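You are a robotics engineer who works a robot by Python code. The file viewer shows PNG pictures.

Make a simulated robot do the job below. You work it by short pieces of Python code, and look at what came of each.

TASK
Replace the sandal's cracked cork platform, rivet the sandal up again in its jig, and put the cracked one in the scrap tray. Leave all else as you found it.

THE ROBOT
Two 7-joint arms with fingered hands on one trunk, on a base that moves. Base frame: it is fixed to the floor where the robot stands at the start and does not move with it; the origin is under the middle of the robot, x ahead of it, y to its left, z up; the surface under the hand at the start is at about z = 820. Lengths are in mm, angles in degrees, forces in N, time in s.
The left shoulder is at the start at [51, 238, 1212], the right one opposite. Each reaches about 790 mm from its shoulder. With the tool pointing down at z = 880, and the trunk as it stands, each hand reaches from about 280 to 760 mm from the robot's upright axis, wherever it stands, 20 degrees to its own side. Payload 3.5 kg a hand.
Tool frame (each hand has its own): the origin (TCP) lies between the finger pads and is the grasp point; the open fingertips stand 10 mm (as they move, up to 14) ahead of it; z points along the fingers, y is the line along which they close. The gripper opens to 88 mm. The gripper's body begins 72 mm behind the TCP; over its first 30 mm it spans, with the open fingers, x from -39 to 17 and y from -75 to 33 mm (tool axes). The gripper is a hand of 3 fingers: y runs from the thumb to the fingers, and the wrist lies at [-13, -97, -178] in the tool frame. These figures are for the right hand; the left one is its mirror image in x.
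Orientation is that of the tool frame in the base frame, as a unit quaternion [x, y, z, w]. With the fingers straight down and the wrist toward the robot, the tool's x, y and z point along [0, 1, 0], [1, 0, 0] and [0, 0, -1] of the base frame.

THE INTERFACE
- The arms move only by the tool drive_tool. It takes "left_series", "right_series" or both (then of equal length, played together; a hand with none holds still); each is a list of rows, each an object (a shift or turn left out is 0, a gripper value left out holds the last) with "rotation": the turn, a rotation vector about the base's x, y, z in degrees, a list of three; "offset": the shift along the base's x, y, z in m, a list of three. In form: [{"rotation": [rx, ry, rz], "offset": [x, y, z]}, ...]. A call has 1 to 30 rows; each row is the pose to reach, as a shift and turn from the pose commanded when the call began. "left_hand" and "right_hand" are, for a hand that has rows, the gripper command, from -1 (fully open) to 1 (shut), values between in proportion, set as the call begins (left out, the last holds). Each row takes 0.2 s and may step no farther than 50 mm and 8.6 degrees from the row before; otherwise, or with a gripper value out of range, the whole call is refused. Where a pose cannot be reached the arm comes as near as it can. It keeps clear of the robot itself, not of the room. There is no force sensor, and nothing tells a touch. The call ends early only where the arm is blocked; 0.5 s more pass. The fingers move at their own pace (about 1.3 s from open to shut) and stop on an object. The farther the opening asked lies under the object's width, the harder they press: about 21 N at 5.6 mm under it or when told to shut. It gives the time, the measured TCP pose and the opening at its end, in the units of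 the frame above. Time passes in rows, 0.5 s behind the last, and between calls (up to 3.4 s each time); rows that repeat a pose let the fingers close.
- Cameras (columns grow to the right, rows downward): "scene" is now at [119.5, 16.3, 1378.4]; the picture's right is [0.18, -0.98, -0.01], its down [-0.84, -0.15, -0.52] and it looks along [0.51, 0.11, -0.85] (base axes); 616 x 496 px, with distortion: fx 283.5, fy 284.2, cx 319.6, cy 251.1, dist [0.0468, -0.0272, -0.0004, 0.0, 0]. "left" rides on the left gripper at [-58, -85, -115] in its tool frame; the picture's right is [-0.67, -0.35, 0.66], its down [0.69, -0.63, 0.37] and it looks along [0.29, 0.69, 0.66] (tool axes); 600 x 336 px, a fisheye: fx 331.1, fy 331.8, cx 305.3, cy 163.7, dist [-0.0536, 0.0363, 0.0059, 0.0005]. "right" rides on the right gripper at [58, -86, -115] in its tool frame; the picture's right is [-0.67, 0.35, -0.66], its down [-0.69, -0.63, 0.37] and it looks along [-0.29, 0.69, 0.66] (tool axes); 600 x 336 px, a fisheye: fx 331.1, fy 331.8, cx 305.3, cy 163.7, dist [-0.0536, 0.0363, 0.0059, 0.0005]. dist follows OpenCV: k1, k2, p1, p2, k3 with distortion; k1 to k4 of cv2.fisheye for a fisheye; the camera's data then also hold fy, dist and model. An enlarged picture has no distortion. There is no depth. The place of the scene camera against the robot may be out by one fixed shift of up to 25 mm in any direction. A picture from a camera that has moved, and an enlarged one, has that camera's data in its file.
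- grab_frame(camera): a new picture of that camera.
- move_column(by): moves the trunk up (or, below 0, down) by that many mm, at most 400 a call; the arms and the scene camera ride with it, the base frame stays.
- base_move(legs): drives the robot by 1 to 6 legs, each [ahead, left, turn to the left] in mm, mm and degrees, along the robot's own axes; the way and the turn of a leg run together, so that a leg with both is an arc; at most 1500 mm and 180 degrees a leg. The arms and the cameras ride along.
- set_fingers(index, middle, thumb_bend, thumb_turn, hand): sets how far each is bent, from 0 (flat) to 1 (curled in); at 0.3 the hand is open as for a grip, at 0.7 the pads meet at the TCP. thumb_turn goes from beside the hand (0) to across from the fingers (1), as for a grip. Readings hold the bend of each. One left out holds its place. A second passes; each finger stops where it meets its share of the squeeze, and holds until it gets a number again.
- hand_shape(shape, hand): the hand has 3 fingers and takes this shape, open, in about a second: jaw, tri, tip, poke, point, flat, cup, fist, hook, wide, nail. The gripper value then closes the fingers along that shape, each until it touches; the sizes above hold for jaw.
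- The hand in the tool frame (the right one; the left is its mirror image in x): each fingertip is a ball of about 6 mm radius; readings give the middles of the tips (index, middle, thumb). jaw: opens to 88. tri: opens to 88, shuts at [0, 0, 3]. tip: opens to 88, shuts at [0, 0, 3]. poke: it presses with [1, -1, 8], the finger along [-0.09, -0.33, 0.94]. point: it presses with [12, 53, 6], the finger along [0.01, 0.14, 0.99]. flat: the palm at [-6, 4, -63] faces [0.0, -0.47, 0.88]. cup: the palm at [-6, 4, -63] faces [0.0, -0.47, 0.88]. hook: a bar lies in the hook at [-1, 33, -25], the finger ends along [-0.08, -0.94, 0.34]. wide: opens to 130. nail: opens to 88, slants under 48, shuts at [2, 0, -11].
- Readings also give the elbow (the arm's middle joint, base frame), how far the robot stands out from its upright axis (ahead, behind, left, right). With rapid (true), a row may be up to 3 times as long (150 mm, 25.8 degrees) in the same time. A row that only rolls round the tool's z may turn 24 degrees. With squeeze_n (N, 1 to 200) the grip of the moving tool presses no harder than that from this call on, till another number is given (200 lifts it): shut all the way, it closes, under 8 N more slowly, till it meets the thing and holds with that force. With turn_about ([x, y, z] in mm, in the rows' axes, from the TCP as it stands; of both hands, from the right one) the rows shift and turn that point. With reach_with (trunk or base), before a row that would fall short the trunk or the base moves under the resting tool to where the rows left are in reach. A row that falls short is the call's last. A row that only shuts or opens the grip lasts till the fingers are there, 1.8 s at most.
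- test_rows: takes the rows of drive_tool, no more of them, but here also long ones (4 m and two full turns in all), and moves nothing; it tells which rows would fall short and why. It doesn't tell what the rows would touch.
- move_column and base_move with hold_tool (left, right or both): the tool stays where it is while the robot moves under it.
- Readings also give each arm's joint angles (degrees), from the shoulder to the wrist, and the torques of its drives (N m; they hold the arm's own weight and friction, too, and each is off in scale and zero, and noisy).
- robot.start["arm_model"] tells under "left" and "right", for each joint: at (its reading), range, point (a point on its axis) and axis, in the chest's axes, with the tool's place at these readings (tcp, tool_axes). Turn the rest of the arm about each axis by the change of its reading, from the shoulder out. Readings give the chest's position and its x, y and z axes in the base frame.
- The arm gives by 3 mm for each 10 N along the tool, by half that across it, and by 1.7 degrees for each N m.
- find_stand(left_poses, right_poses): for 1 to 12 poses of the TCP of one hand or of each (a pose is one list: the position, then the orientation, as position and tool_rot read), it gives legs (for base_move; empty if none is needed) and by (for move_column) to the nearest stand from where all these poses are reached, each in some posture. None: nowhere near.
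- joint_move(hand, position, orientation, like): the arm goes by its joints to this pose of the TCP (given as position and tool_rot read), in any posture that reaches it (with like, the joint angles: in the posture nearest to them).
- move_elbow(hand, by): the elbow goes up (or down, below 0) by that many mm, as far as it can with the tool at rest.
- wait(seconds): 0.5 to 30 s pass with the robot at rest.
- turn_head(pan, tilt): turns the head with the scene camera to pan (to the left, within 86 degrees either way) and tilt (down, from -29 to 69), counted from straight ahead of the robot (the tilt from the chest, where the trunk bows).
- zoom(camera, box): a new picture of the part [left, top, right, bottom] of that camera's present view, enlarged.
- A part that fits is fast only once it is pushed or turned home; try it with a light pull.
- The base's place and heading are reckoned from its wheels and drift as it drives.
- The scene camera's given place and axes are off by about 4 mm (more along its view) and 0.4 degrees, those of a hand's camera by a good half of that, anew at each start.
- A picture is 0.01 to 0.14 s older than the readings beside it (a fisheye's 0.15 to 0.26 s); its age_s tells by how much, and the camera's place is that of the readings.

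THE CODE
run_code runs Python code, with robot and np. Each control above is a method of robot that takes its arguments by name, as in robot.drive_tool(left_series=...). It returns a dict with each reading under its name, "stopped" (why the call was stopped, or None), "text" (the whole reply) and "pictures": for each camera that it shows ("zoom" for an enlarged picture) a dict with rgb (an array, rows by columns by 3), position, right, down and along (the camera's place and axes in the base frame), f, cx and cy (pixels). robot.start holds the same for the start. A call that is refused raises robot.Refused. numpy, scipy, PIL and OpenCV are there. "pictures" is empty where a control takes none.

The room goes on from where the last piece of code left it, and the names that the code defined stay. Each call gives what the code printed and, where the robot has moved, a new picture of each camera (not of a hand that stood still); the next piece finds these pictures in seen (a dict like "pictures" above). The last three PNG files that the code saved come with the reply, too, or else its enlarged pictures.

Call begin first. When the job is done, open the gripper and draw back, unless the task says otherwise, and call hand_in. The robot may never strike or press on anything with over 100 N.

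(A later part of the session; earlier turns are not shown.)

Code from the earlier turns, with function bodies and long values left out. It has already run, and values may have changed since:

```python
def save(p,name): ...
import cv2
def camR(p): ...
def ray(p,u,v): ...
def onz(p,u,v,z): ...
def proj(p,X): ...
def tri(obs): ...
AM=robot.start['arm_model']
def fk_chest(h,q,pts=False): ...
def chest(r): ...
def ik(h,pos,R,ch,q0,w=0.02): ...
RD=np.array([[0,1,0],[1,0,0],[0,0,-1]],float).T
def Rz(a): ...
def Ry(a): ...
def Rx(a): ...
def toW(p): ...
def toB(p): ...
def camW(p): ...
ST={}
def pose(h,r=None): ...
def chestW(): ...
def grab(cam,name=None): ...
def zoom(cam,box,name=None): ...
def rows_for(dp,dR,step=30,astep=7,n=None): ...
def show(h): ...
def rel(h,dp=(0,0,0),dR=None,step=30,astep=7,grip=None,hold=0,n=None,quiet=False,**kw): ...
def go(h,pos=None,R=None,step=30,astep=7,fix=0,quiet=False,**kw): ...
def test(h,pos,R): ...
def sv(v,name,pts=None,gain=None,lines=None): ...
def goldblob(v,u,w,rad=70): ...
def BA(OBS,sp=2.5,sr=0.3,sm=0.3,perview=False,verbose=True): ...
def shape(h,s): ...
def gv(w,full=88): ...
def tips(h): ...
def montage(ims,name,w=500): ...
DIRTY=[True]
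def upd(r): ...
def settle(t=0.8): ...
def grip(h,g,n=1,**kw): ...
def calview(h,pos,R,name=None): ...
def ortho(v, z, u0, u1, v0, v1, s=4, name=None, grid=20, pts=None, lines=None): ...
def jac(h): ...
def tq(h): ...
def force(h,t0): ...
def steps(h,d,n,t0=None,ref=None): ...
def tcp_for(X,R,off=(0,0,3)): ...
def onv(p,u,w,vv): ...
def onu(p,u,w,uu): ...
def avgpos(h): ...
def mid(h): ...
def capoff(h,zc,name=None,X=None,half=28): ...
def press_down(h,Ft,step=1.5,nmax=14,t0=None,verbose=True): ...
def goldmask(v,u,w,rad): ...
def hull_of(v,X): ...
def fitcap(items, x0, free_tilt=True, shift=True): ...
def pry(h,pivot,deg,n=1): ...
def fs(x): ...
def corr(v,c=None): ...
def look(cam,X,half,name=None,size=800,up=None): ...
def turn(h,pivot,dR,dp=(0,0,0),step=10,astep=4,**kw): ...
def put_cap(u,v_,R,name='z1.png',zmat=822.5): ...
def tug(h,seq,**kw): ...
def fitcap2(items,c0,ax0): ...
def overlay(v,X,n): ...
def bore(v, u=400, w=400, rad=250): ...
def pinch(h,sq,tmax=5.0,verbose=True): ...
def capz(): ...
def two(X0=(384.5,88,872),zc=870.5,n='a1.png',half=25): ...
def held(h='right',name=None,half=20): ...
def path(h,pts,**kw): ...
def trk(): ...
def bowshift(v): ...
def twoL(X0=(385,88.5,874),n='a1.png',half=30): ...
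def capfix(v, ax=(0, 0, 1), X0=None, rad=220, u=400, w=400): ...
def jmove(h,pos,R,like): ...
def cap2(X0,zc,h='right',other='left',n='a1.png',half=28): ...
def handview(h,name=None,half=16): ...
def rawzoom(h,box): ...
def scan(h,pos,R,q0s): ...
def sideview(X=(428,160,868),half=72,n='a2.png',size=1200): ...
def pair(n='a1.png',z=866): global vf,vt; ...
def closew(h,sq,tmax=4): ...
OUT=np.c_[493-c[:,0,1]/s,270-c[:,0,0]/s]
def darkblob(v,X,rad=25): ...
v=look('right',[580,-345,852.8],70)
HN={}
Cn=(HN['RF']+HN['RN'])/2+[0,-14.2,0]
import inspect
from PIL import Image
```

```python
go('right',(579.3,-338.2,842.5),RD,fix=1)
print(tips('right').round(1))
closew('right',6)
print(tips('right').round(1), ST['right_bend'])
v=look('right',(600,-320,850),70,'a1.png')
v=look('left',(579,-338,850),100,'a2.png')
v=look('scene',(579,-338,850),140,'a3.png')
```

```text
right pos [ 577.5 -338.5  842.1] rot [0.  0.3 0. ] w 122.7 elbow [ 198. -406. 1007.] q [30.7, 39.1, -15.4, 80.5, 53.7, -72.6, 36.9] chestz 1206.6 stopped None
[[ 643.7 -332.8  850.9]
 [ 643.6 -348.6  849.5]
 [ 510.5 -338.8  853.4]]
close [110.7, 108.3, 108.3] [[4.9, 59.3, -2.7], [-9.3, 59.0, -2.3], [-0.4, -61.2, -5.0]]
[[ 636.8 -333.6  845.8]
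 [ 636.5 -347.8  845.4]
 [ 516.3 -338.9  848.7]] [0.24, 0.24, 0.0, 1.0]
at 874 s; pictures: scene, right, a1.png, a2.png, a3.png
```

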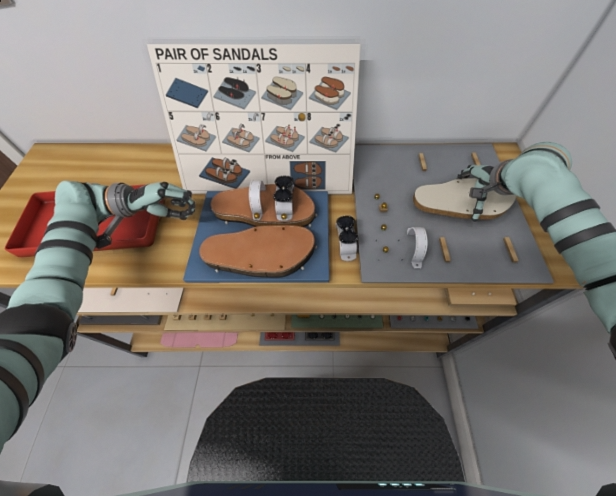

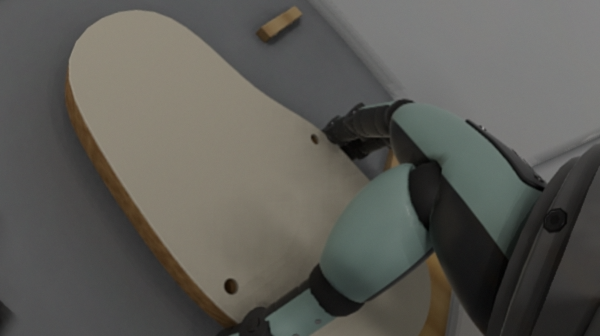

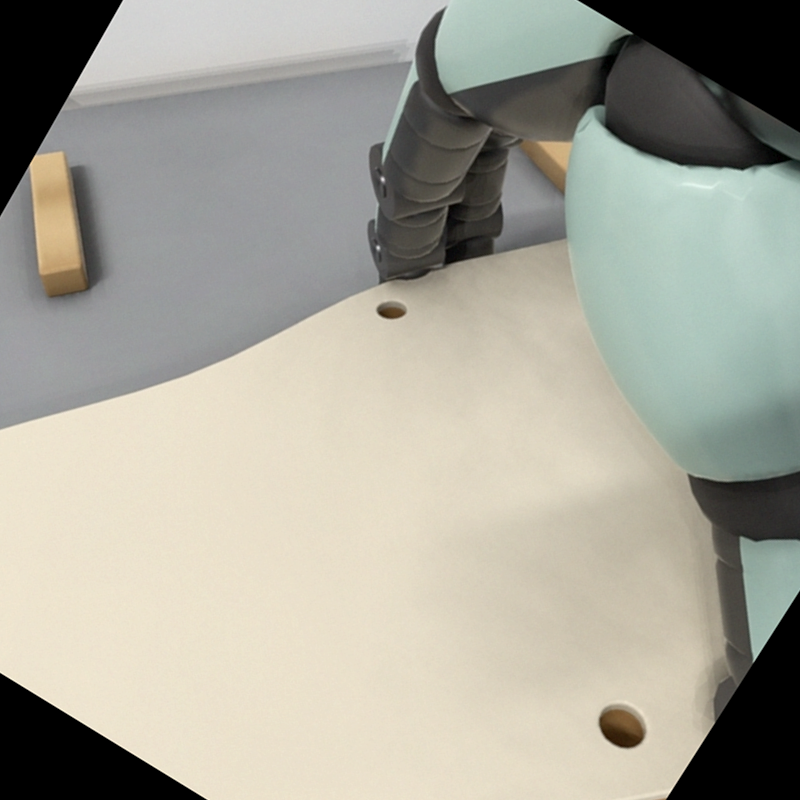

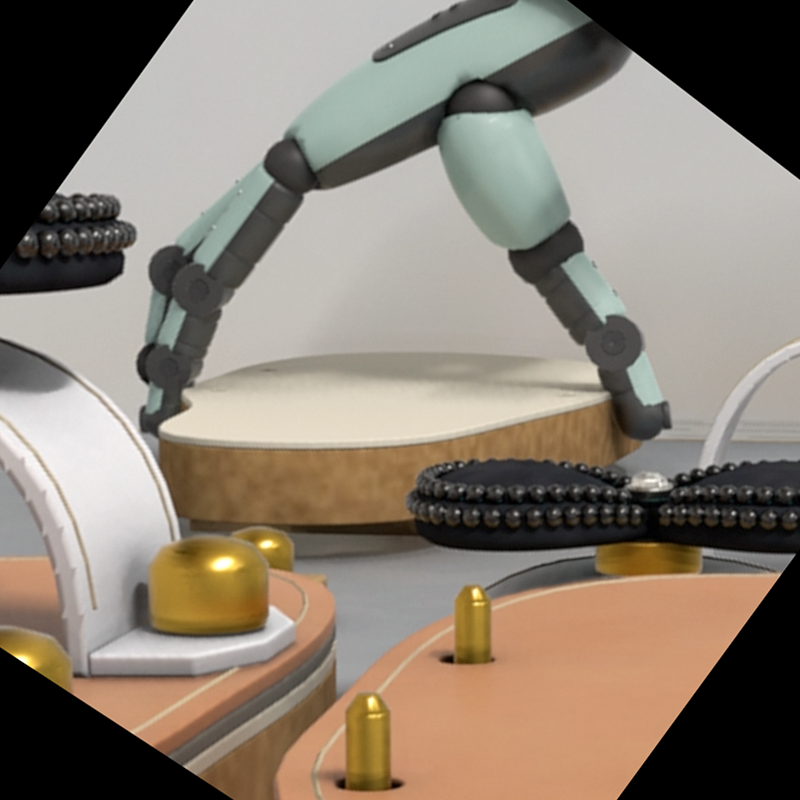

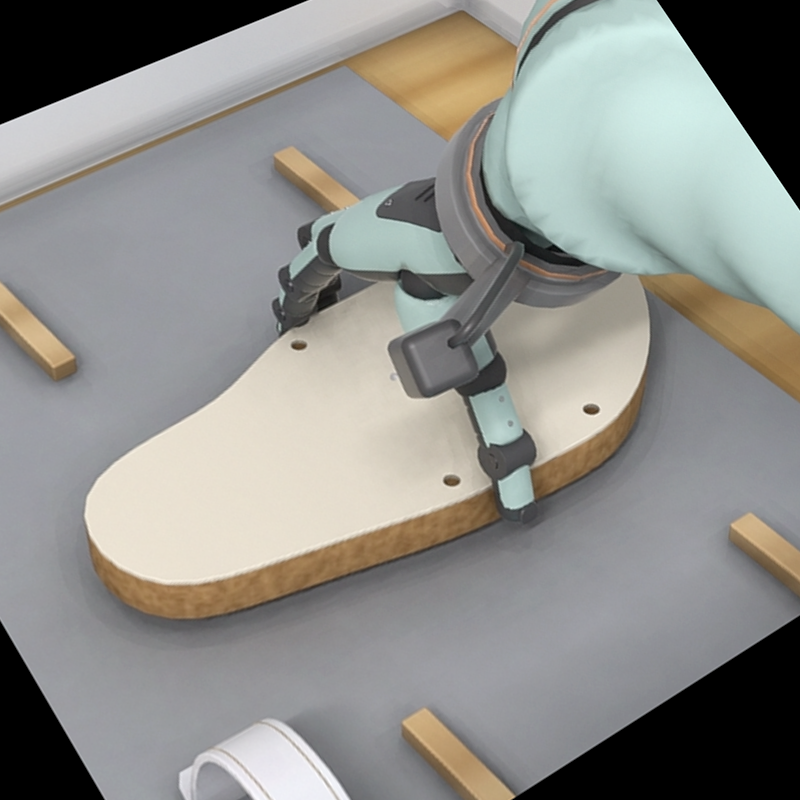

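```python
v0=look('left',(579,-338,850),100,'a0.png')
t0=tq('right')
rel('right',(0,0,6),step=3,hold=1)
print(force('right',t0).round(1))
DIRTY[0]=False
v1=look('left',(579,-338,850),100,'a1.png')
upd(robot.wait(seconds=4)); DIRTY[0]=False
v2=look('left',(579,-338,850),100,'a2.png')
print(tips('right').round(1), ST['right_gripper_width'])
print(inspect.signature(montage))
```

```text
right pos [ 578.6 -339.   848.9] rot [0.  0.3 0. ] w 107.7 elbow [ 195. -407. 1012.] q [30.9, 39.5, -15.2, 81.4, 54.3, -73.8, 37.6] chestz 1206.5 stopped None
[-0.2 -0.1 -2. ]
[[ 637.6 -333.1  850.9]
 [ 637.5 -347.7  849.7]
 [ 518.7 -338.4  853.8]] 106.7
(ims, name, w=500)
at 879 s; pictures: scene, right, a0.png, a1.png, a2.png
```

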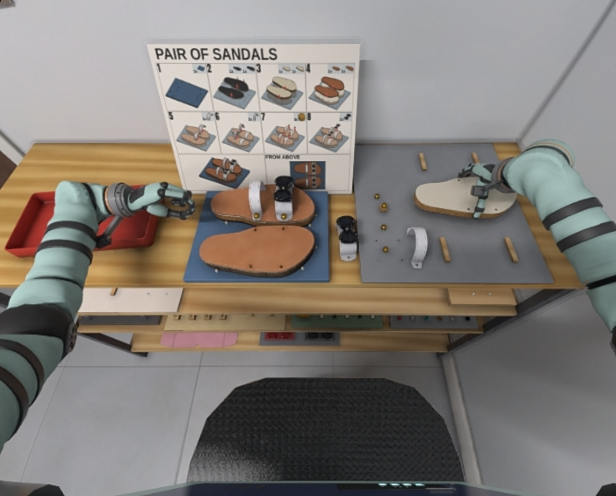

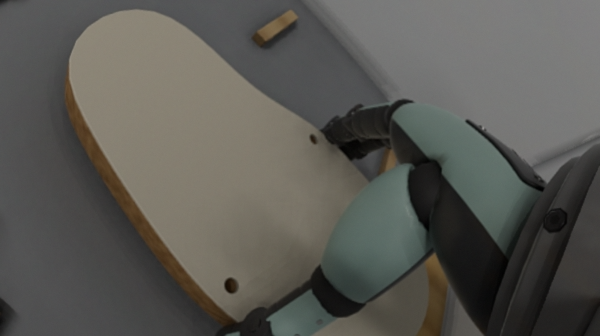

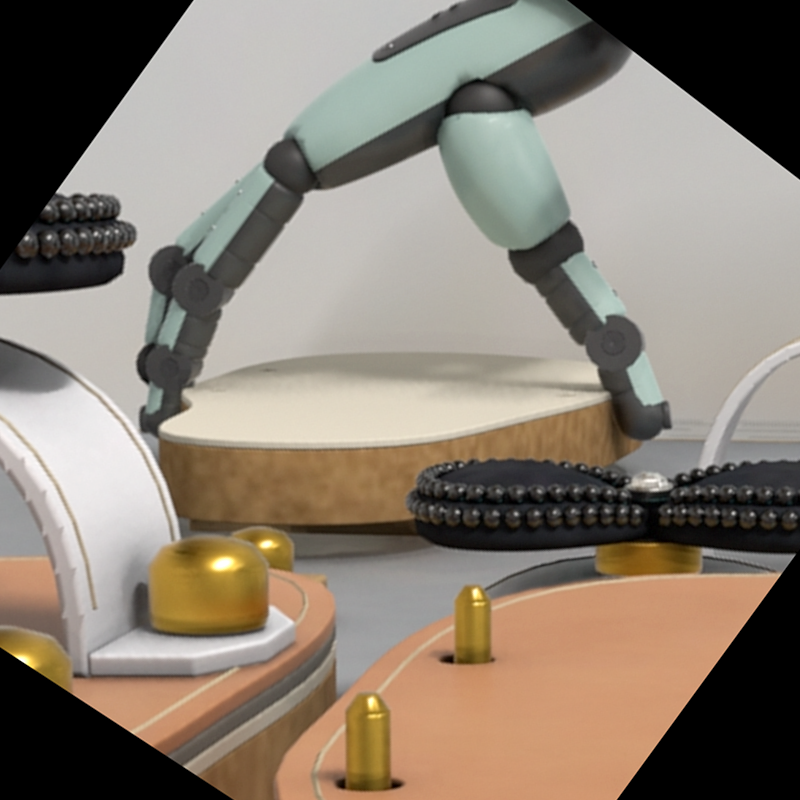

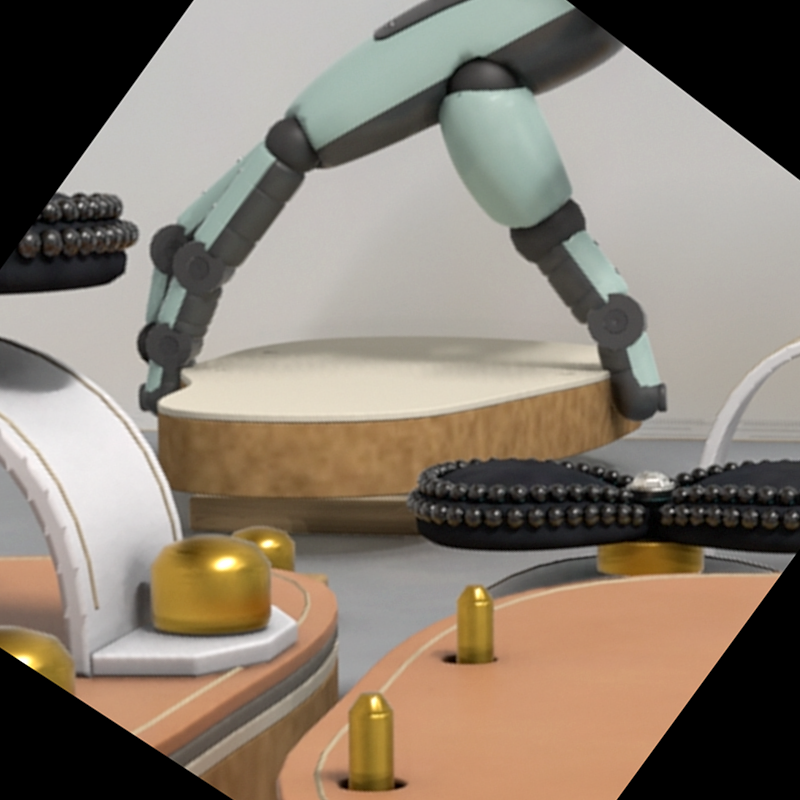

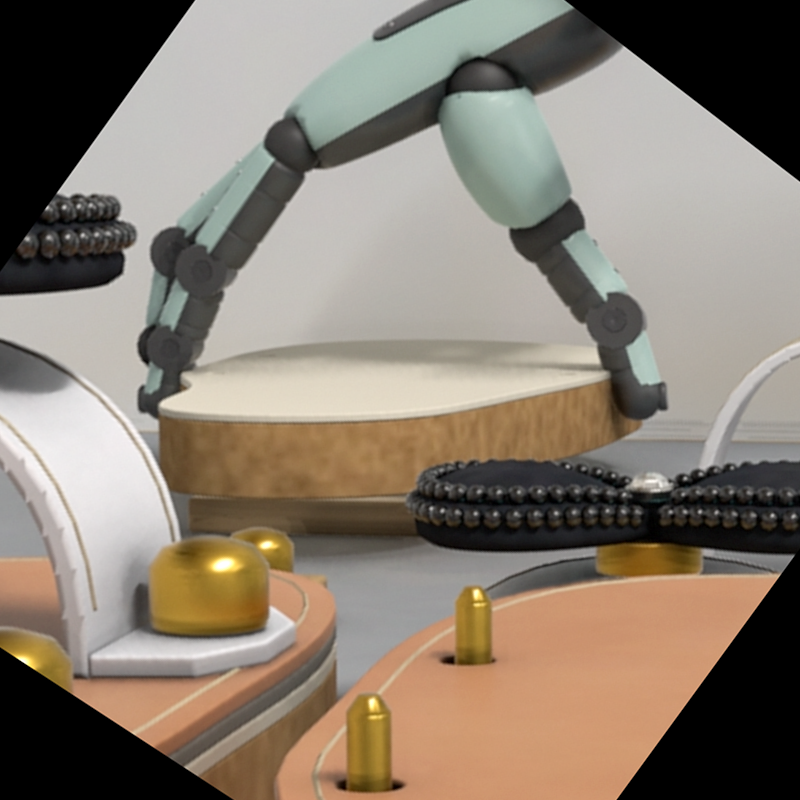

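```python
ims=[]
for i in range(3):
    upd(robot.wait(seconds=4)); DIRTY[0]=False
    v=look('left',(579,-338,850),100,f'a{i}.png')
    print(ST['time'],ST['right_gripper_width'],ST['right_fingertips'],ST['right_bend'])
```

```text
883.3 106.7 [[5.7, 58.9, -2.5], [-8.9, 58.8, -1.3], [0.5, -60.0, -4.8]] [0.24, 0.24, 0.0, 1.0]
887.3 106.7 [[5.7, 58.9, -2.5], [-8.9, 58.8, -1.3], [0.5, -60.0, -4.8]] [0.24, 0.24, 0.0, 1.0]
891.3 106.7 [[5.7, 58.9, -2.5], [-8.9, 58.8, -1.3], [0.5, -60.0, -4.8]] [0.24, 0.24, 0.0, 1.0]
at 891 s; pictures: scene, a0.png, a1.png, a2.png
```

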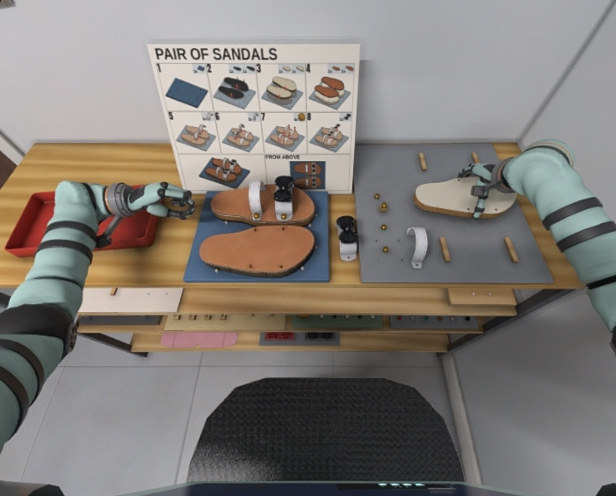

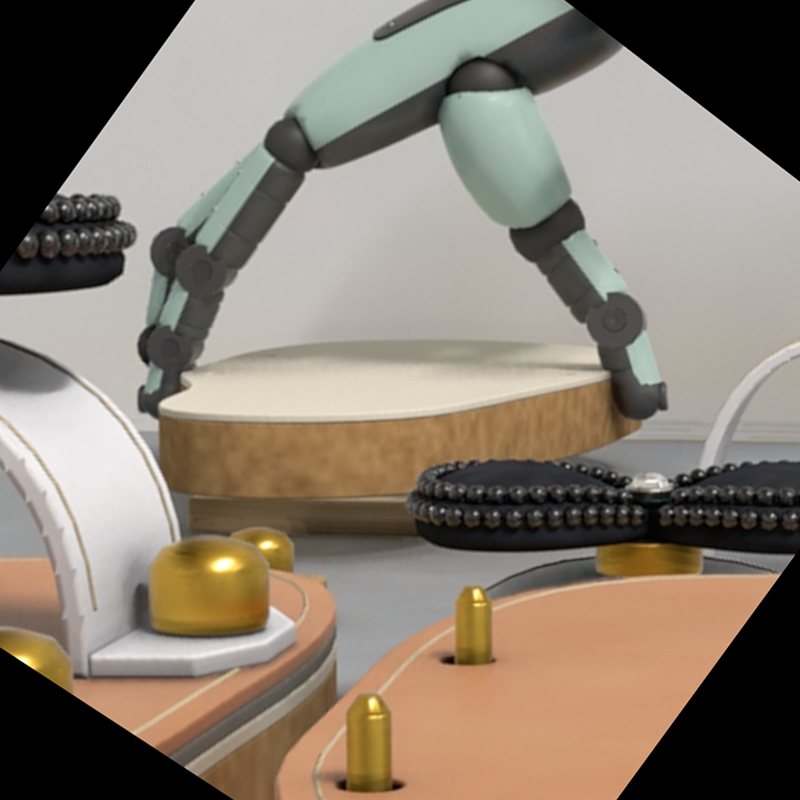

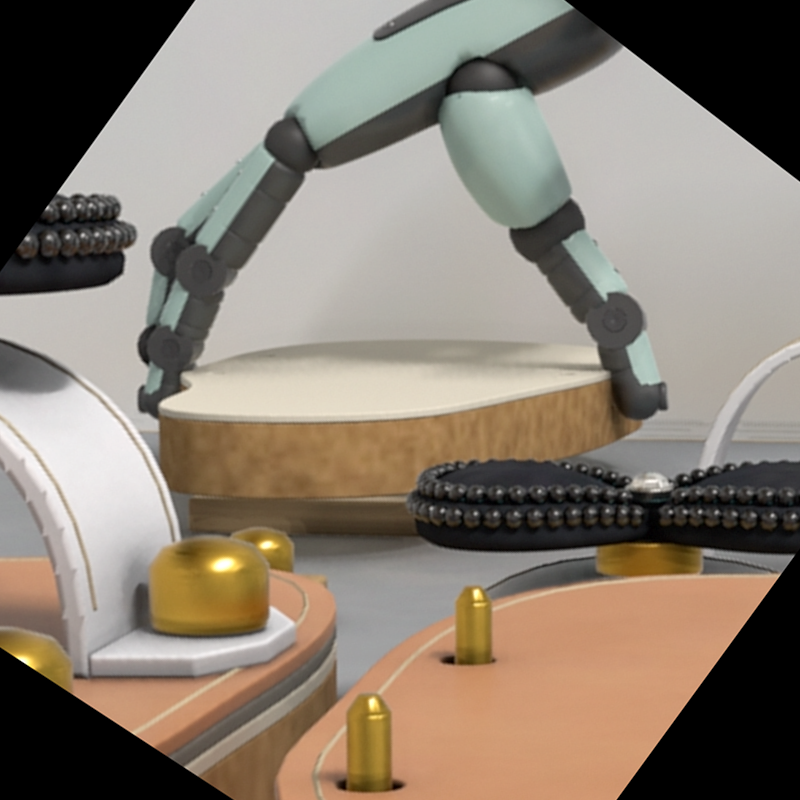

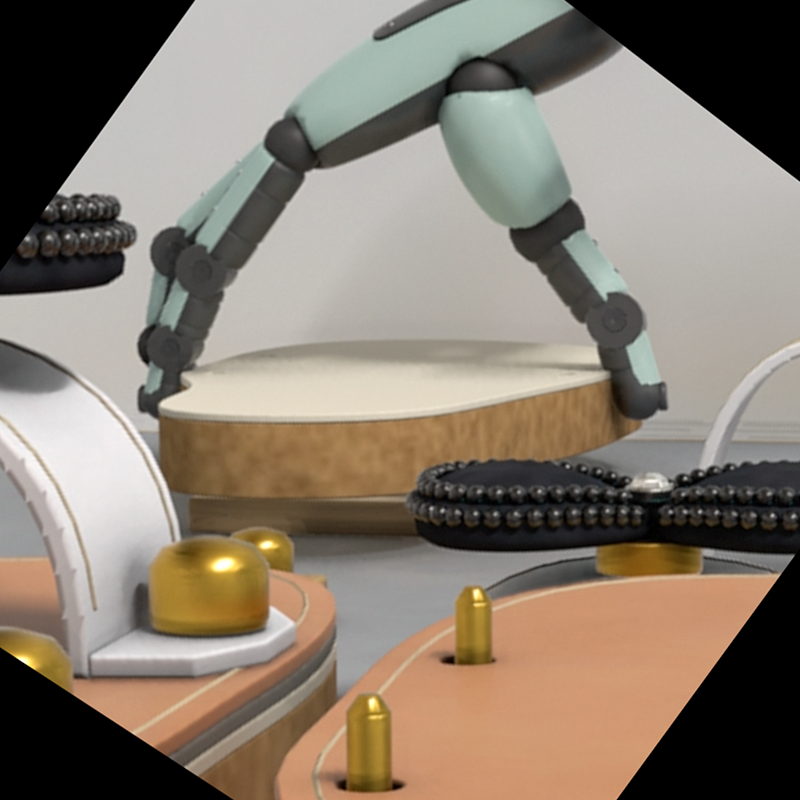

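```python
rel('right',(0,0,-6),step=3,hold=1)
grip('right',gv(128,130),squeeze_n=20)
O=np.array(OUT)[:,:2]; print(O.shape); print(Cn,HN)
import cv2
from scipy.interpolate import splprep, splev
print(O.round(1)[::max(1,len(O)//60)].tolist())
```

```text
right pos [ 576.8 -337.9  843.7] rot [-0.   0.2  0. ] w 106.7 elbow [ 199. -405. 1004.] q [30.6, 39.2, -15.4, 80.8, 53.7, -72.7, 37.1] chestz 1206.6 stopped None
grip -0.969 w 128.1 [0.13, 0.16, 0.0, 1.0] [[4.7, 69.8, -11.7], [-8.8, 69.4, -10.1], [-0.7, -70.7, -10.9]] [ 578.3 -338.6  841.9]
(2237, 2)
[ 579.37 -339.13  852.8 ] {'RF': array([ 623.38, -324.97,  852.8 ]), 'RN': array([ 535.36, -324.9 ,  852.8 ]), 'FF': array([ 625.23, -384.93,  852.8 ])}
[[487.2, 85.8], [487.0, 95.0], [486.5, 104.2], [486.0, 113.5], [485.8, 122.8], [485.5, 132.0], [484.2, 141.2], [480.2, 147.8], [472.5, 145.5], [477.8, 150.0], [480.0, 155.8], [476.0, 165.0], [472.0, 174.2], [468.8, 183.5], [466.8, 192.8], [465.5, 202.0], [464.5, 211.2], [463.5, 220.5], [461.5, 229.8], [458.2, 239.0], [451.2, 248.0], [442.0, 253.2], [432.8, 255.5], [423.5, 255.2], [414.2, 252.5], [405.0, 246.8], [397.8, 237.5], [394.5, 228.2], [392.2, 219.0], [390.2, 209.8], [388.2, 200.5], [386.5, 191.2], [384.5, 182.0], [382.2, 172.8], [380.2, 163.5], [378.5, 154.2], [377.2, 145.0], [376.2, 135.8], [375.8, 126.5], [375.8, 117.2], [375.2, 108.0], [375.2, 98.8], [375.8, 89.5], [378.0, 80.2], [381.8, 71.0], [387.2, 61.8], [394.5, 52.8], [403.2, 43.8], [412.5, 36.2], [421.8, 29.8], [431.0, 25.0], [440.2, 22.0], [449.5, 21.2], [458.8, 22.8], [468.0, 27.0], [476.2, 35.2], [481.2, 44.5], [484.0, 53.8], [485.8, 63.0], [486.8, 72.2], [487.2, 81.5]]
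at 894 s; pictures: scene, right
```

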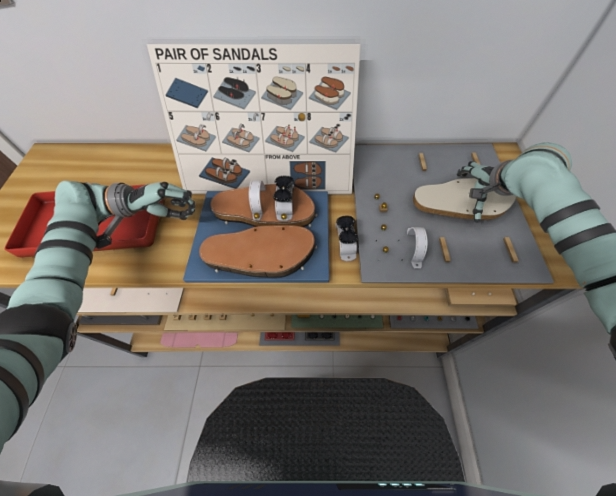

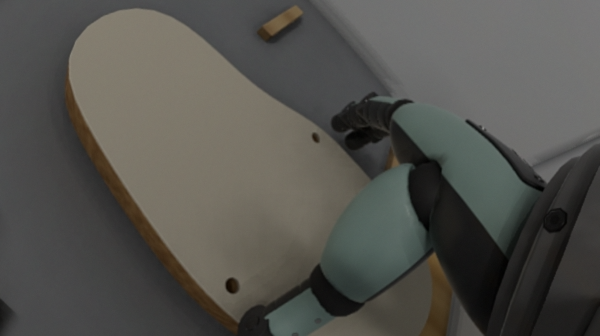

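```python
R24=Rz(24)@RD
DG=np.array([426.7,139.3])  # tcp in jig frame
offN=np.array([148.4,-472.5])
q0=ST['right_joint angles']
print(AM['right']['range'])
for nm,P in (('new',np.r_[DG+offN,842.5]),('new up',np.r_[DG+offN,930]),('near',np.r_[DG+[18,-485],843]),('jig',np.r_[DG,852]),('jig up',np.r_[DG,930])):
    q,e1,e2,Pj=ik('right',P,R24,chestW(),q0); print(nm,q.round(0),round(e1,1),round(e2,1),Pj[3].round(0))
test('right',np.r_[DG+offN,880],R24)
```

```text
[[-66.0, 170.0], [-23.0, 147.0], [-147.0, 147.0], [2.0, 144.0], [-164.0, 164.0], [-164.0, 164.0], [-172.0, 172.0]]
new [ 33.  40. -13.  73.  73. -70.   1.] 0.0 0.0 [ 205. -407. 1015.]
new up [ 36.  46. -11.  82.  80. -83.  13.] 0.0 0.0 [ 215. -428. 1045.]
near [  8.  52.  -9. 104.  74. -68.  13.] 0.0 0.0 [  84. -470. 1016.]
jig [ 37.  -9. -45.  84.  25. -94.  64.] 0.0 0.0 [ 199. -151.  961.]
jig up [  41.  -12.  -40.   91.   33. -111.   67.] 0.0 0.0 [ 213. -132.  978.]
every row is in reach
right fingertips at the last pose, as now bent (base frame): [[503.0, -464.0, 892.0], [503.0, -478.0, 891.0], [363.0, -475.0, 893.0]]
at 894 s; pictures: scene
```

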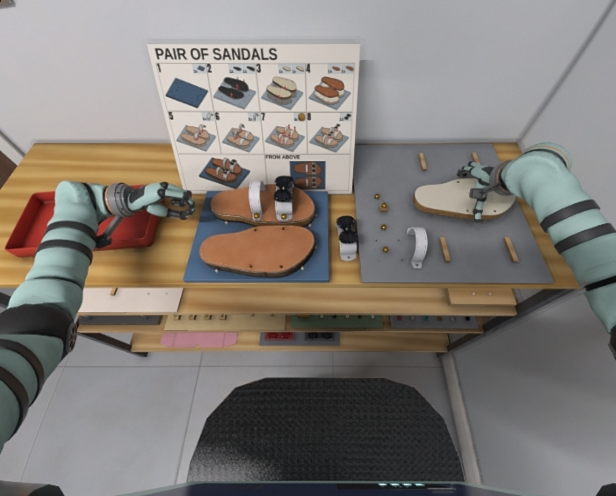

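```python
rel('right',(0,0,25),step=10)
go('right',np.r_[DG+offN,867],R24,astep=4,fix=1)
v=look('right',(600,-320,853),80,'a0.png')
for k in ('RF','RN'):
    try:
        b=darkblob(v,HN[k],6); print(k,b, onz(v,b[0],b[1],852.8).round(1))
    except Exception as e: print(k,e)
```

```text
right pos [ 577.1 -338.7  867.5] rot [0.  0.3 0. ] w 128.1 elbow [ 197. -412. 1013.] q [31.4, 40.5, -14.5, 83.7, 56.3, -77.1, 39.3] chestz 1206.6 stopped None
right pos [ 573.9 -332.   869.2] rot [-0.4  0.3 24. ] w 128.1 elbow [ 205. -423. 1030.] q [33.3, 43.8, -15.4, 78.1, 75.8, -72.6, 7.1] chestz 1206.6 stopped None
RF (418.38655462184875, 324.18207282913164) [ 622.8 -325.   852.8]
RN (449.40885416666663, 711.4895833333333) [ 535.1 -324.9  852.8]
at 899 s; pictures: scene, right, a0.png
```

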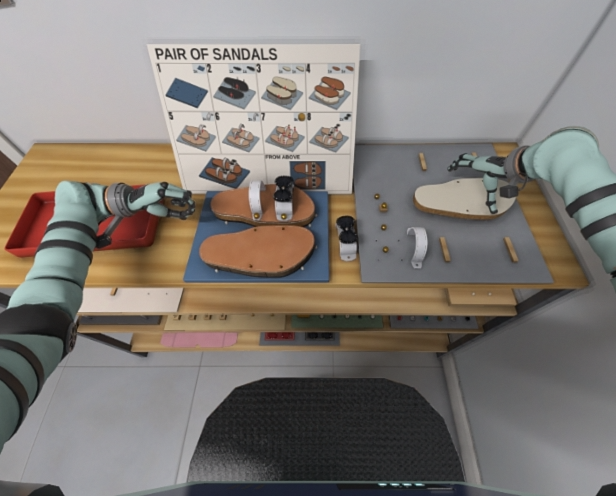

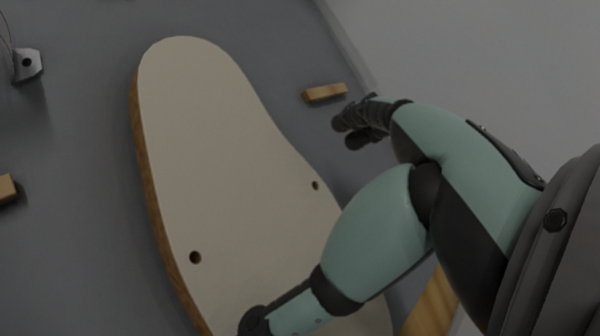

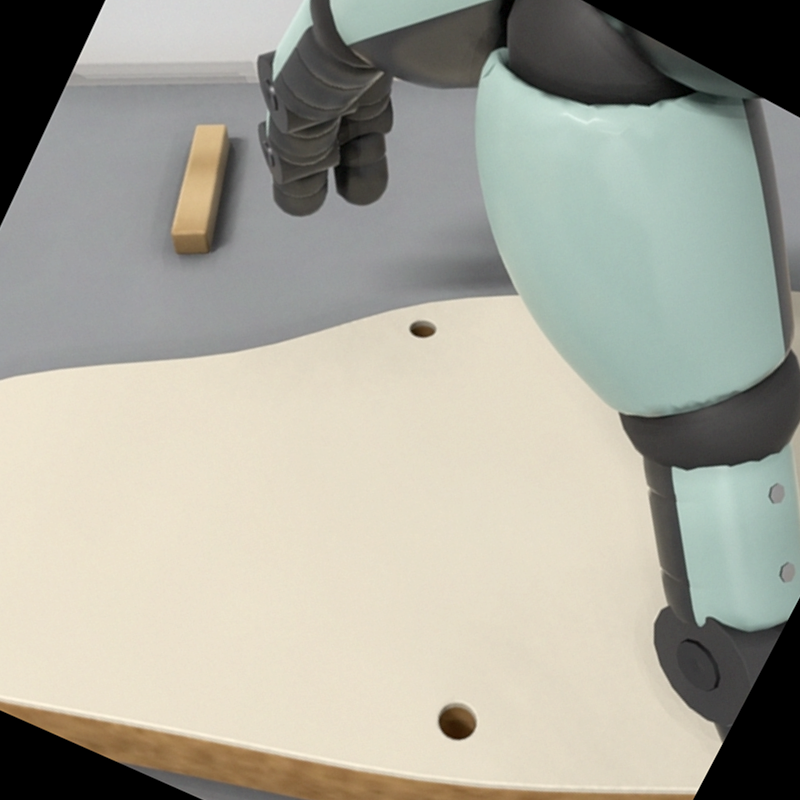

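```python
offN=np.array([148.0,-472.5])
go('right',np.r_[DG+offN,842.3],R24,step=8,fix=1)
print(tips('right').round(1))
v0=look('left',(579,-338,850),100,'a0.png')
closew('right',6)
print((tips('right')-np.r_[offN,0]).round(1), ST['right_bend'])
v1=look('left',(579,-338,850),100,'a1.png')
v=look('right',(600,-320,853),80,'a2.png')
for k in ('RF','RN'):
    b=darkblob(v,HN[k],30); print(k, onz(v,b[0],b[1],852.8).round(1))
```

```text
right pos [ 574.6 -333.4  841.1] rot [ 0.2  0.  23.8] w 128.1 elbow [ 202. -416. 1023.] q [32.7, 41.9, -15.7, 74.3, 74.7, -68.7, 2.8] chestz 1206.6 stopped None
[[ 636.6 -300.9  852.8]
 [ 641.7 -313.4  851.2]
 [ 510.2 -362.5  852. ]]
close [116.8, 114.8, 113.8, 114.4, 114.9] [[5.2, 57.7, -3.5], [-9.5, 54.7, 0.0], [-0.6, -69.0, -11.2]]
[[477.8 166.7 846.7]
 [481.  152.1 843.2]
 [364.3 110.3 854.6]] [0.26, 0.27, 0.0, 1.0]
RF [ 629.2 -324.7  852.8]
RN [ 532.5 -326.3  852.8]
at 904 s; pictures: scene, right, a0.png, a1.png, a2.png
```

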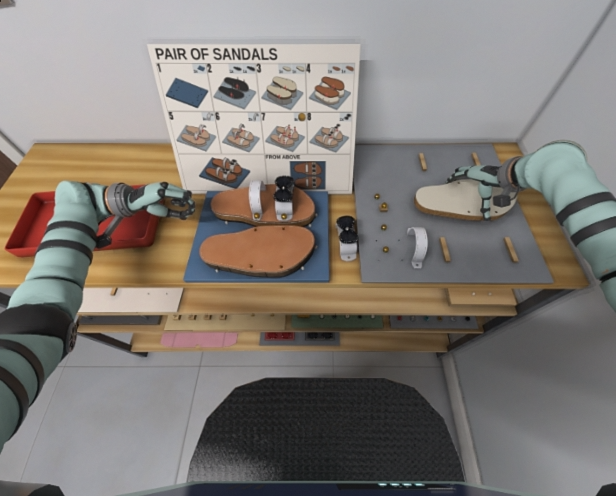

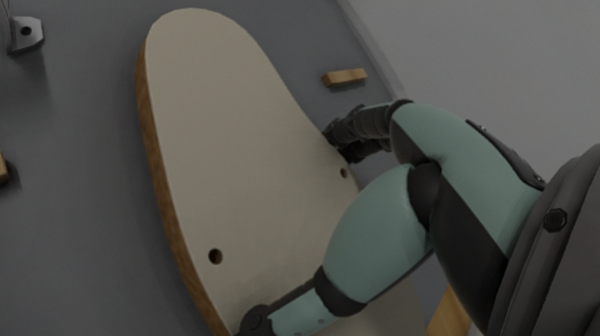

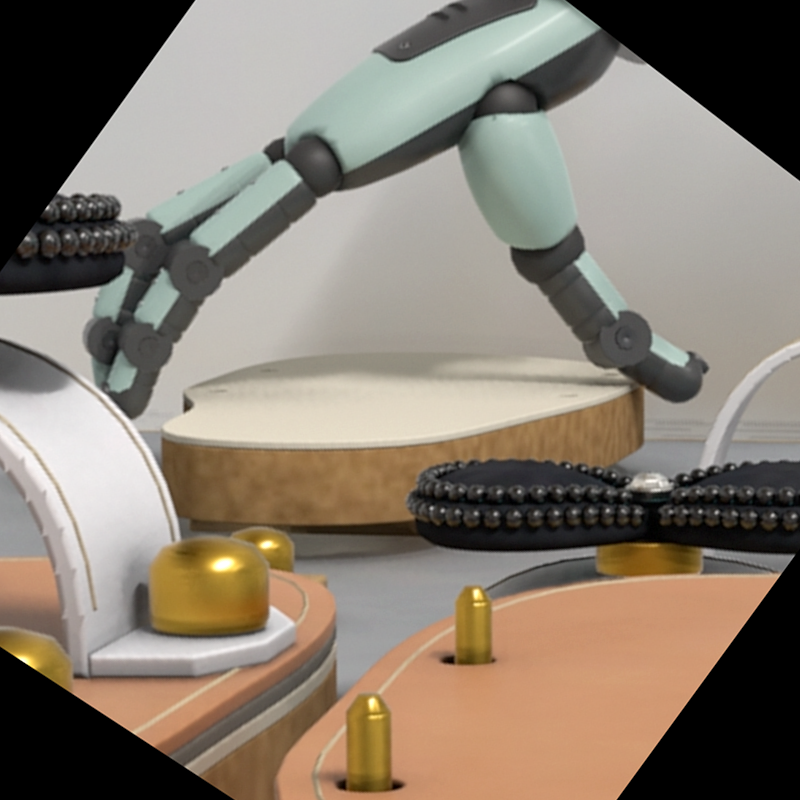

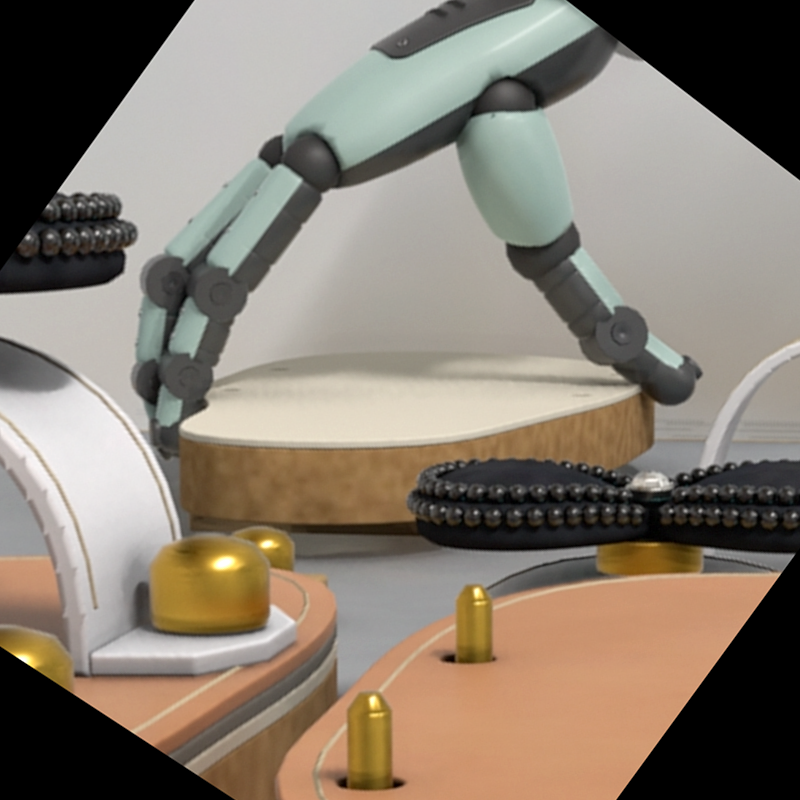

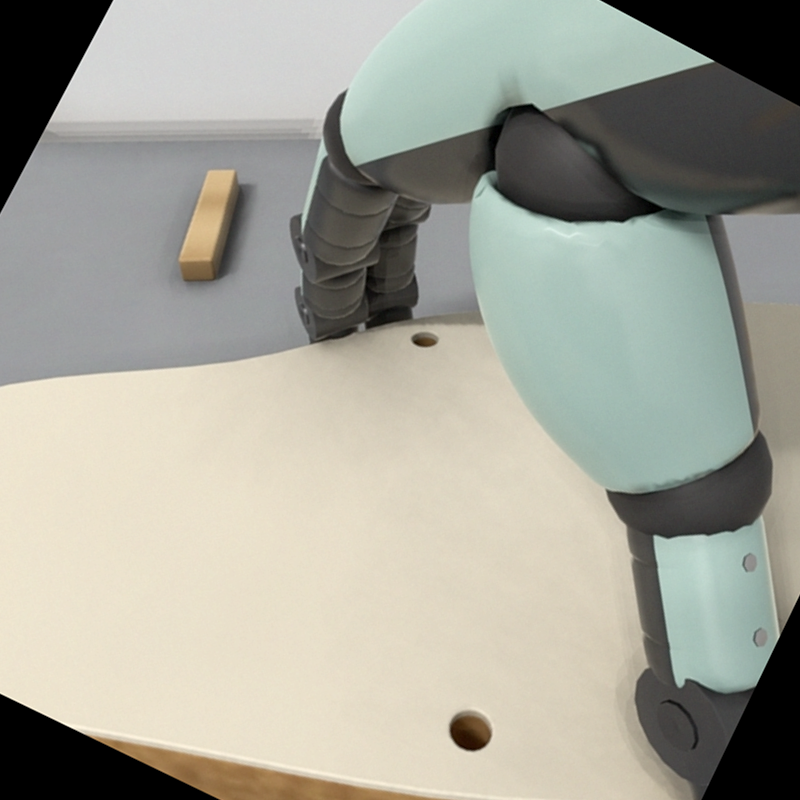

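```python
grip('right',-1,squeeze_n=20)
rel('right',(0,0,28),step=10)
ims=[]
def sf(h,**k):
    r=upd(robot.set_fingers(hand=h,**k)); print(k,ST[h+'_gripper_width'],ST[h+'_bend'],ST[h+'_fingertips'], r['stopped'])
for i,(f,t) in enumerate(((0.05,0.15),(0.12,0.22),(0.18,0.3))):
    sf('right',index=f,middle=f,thumb_bend=t); DIRTY[0]=False
    v=look('left',(579,-338,875),100,f'a{i}.png')
```

```text
grip -1 w 129.9 [0.13, 0.15, 0.0, 1.0] [[4.6, 70.0, -12.5], [-8.9, 71.2, -11.1], [1.7, -70.6, -12.9]] [ 575.1 -334.3  843.1]
right pos [ 574.7 -334.   871.9] rot [-0.1 -0.4 23.8] w 129.9 elbow [ 201. -427. 1031.] q [33.3, 44.2, -15.3, 78.1, 76.5, -72.3, 6.8] chestz 1206.6 stopped None
{'index': 0.05, 'middle': 0.05, 'thumb_bend': 0.15} 123.4 [0.02, 0.14, 0.21, 1.0] [[9.8, 77.7, -16.6], [-9.5, 73.9, -5.5], [-13.6, -58.1, -3.9]] None
{'index': 0.12, 'middle': 0.12, 'thumb_bend': 0.22} 110.7 [0.13, 0.12, 0.25, 1.0] [[7.6, 69.4, -9.5], [-9.2, 75.3, -4.8], [-11.6, -53.0, -1.7]] None
{'index': 0.18, 'middle': 0.18, 'thumb_bend': 0.3} 98.6 [0.18, 0.18, 0.31, 1.0] [[6.9, 64.5, -5.2], [-8.6, 67.7, -0.8], [-11.0, -48.2, -0.3]] None
at 911 s; pictures: scene, right, a0.png, a1.png, a2.png
```

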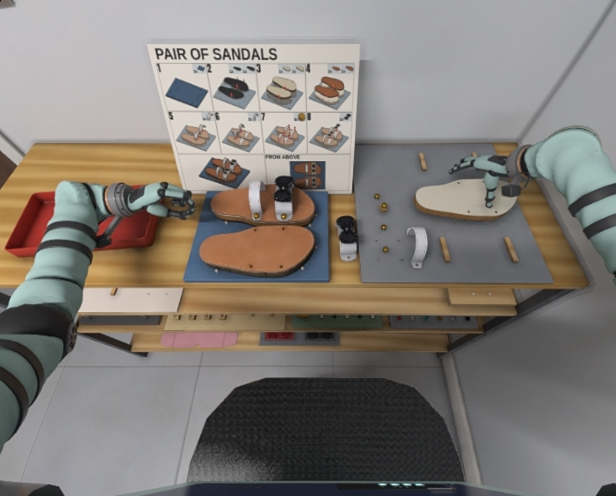

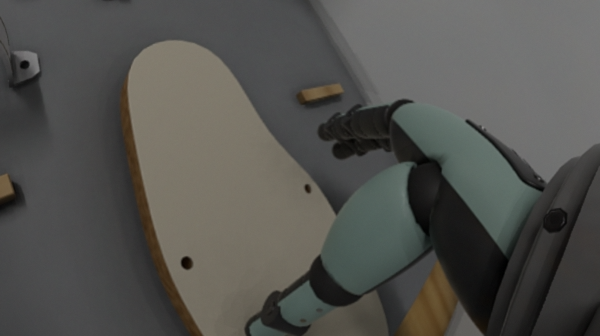

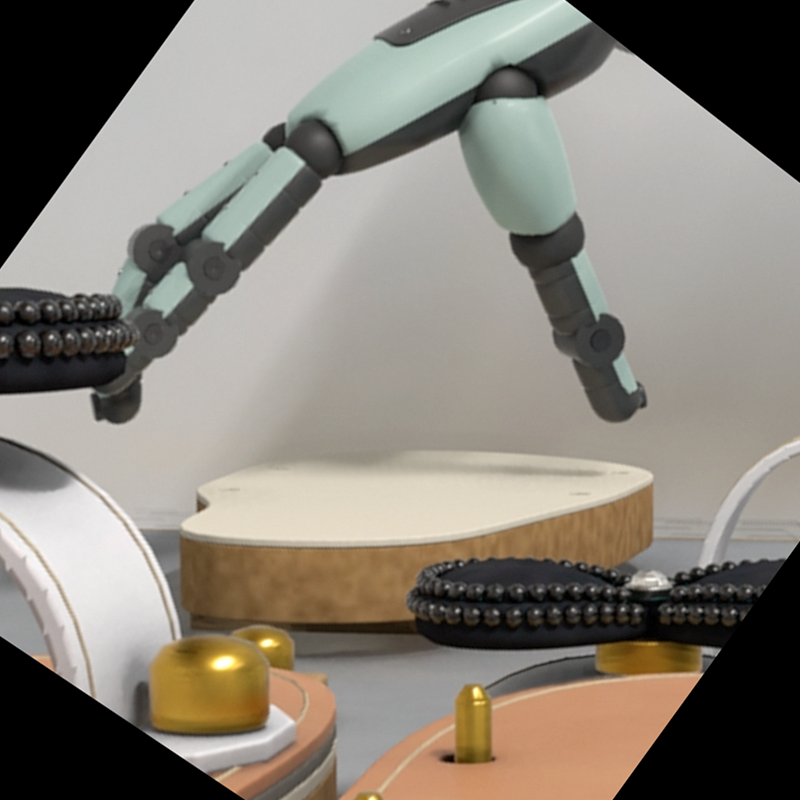

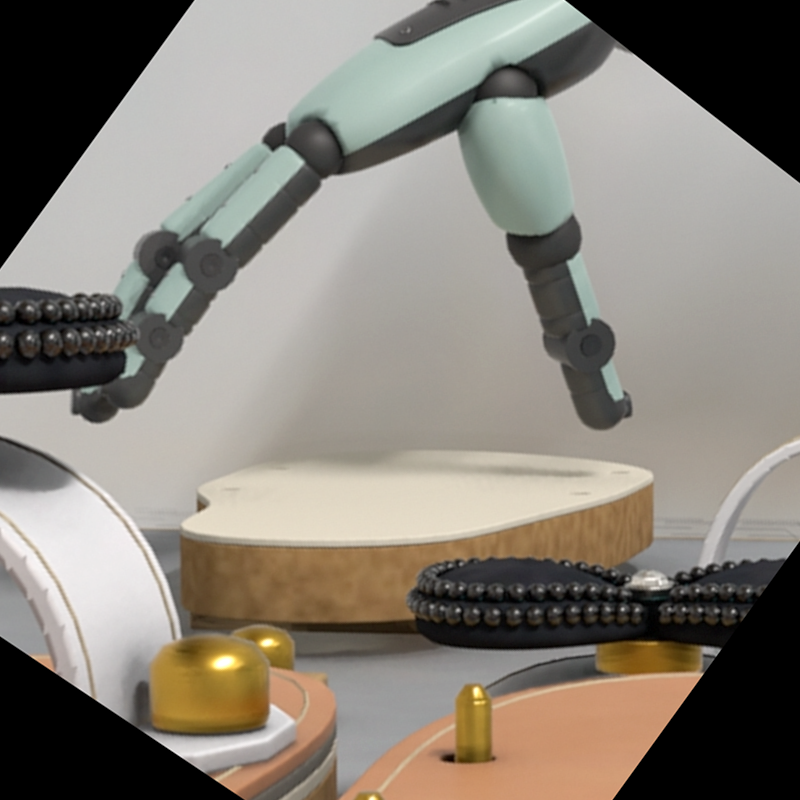

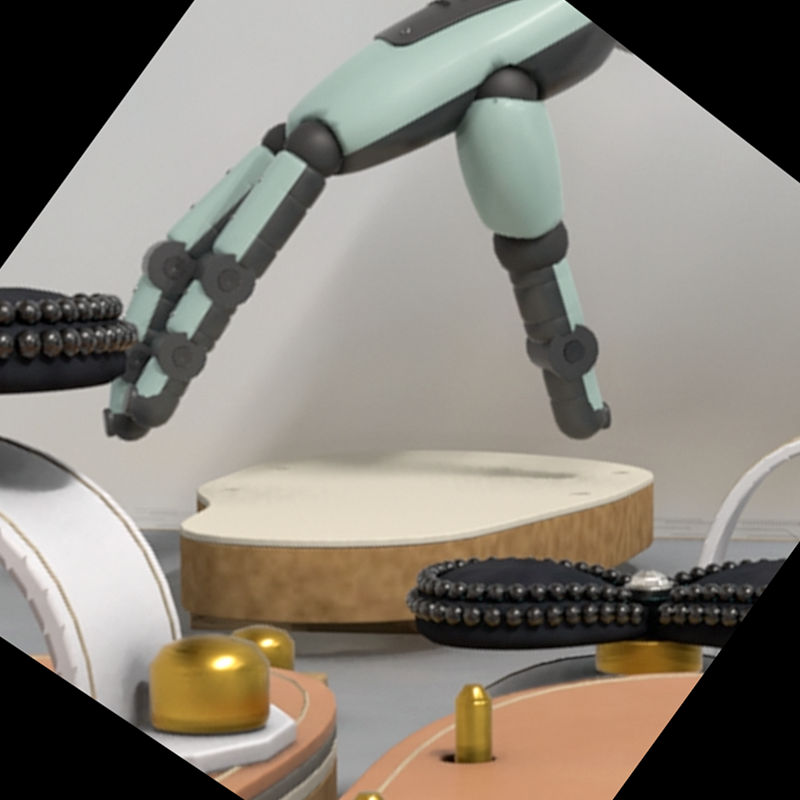

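```python
rel('right',(0,0,6),step=10)
shape('right','wide')
ims=[]
for i,w in enumerate((130,120,110,100,90,80)):
    grip('right',gv(w,130),squeeze_n=20)
    v=look('left',(579,-338,895),90,f'b{i}.png'); ims.append(Image.open(f'b{i}.png').crop((0,150,800,600)))
M=Image.new('RGB',(1600,1350))
for i,im in enumerate(ims): M.paste(im,((i%2)*800,(i//2)*450))
M.save('a0.png')
import os
for i in range(6): os.remove(f'b{i}.png')
```

```text
right pos [ 575.  -333.3  877.1] rot [-0.  -0.3 23.8] w 98.6 elbow [ 204. -426. 1033.] q [33.6, 44.6, -15.2, 78.8, 76.9, -73.0, 7.7] chestz 1206.6 stopped None
wide 129.2 [0.14, 0.15, 0.0, 1.0] [[4.9, 69.9, -11.8], [-9.4, 71.7, -10.6], [-0.3, -70.3, -12.5]]
grip -1.0 w 129.8 [0.13, 0.15, 0.0, 1.0] [[4.9, 69.9, -11.8], [-9.4, 71.7, -10.6], [0.0, -70.8, -13.5]] [ 575.  -333.4  876.9]
grip -0.846 w 119.1 [0.18, 0.19, 0.0, 1.0] [[5.0, 65.5, -8.3], [-9.0, 65.8, -7.7], [0.3, -67.4, -9.3]] [ 575.  -333.4  876.9]
grip -0.692 w 110.3 [0.23, 0.23, 0.0, 1.0] [[4.8, 59.5, -3.6], [-9.0, 61.1, -3.4], [-0.1, -61.2, -5.1]] [ 575.  -333.4  876.8]
grip -0.538 w 100.5 [0.26, 0.26, 0.06, 0.98] [[4.9, 56.5, -0.6], [-9.1, 56.1, -0.5], [-0.3, -55.2, -1.5]] [ 575.  -333.4  876.9]
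grip -0.385 w 84.0 [0.3, 0.29, 0.36, 0.97] [[5.0, 50.1, -0.4], [-8.9, 51.4, 1.6], [0.0, -50.6, 0.9]] [ 575.  -333.4  876.9]
grip -0.231 w 81.1 [0.33, 0.33, 0.33, 0.98] [[5.1, 46.7, 3.6], [-9.3, 46.0, 2.6], [0.0, -45.2, 1.8]] [ 575.  -333.4  876.9]
at 924 s; pictures: scene, right, a0.png
```

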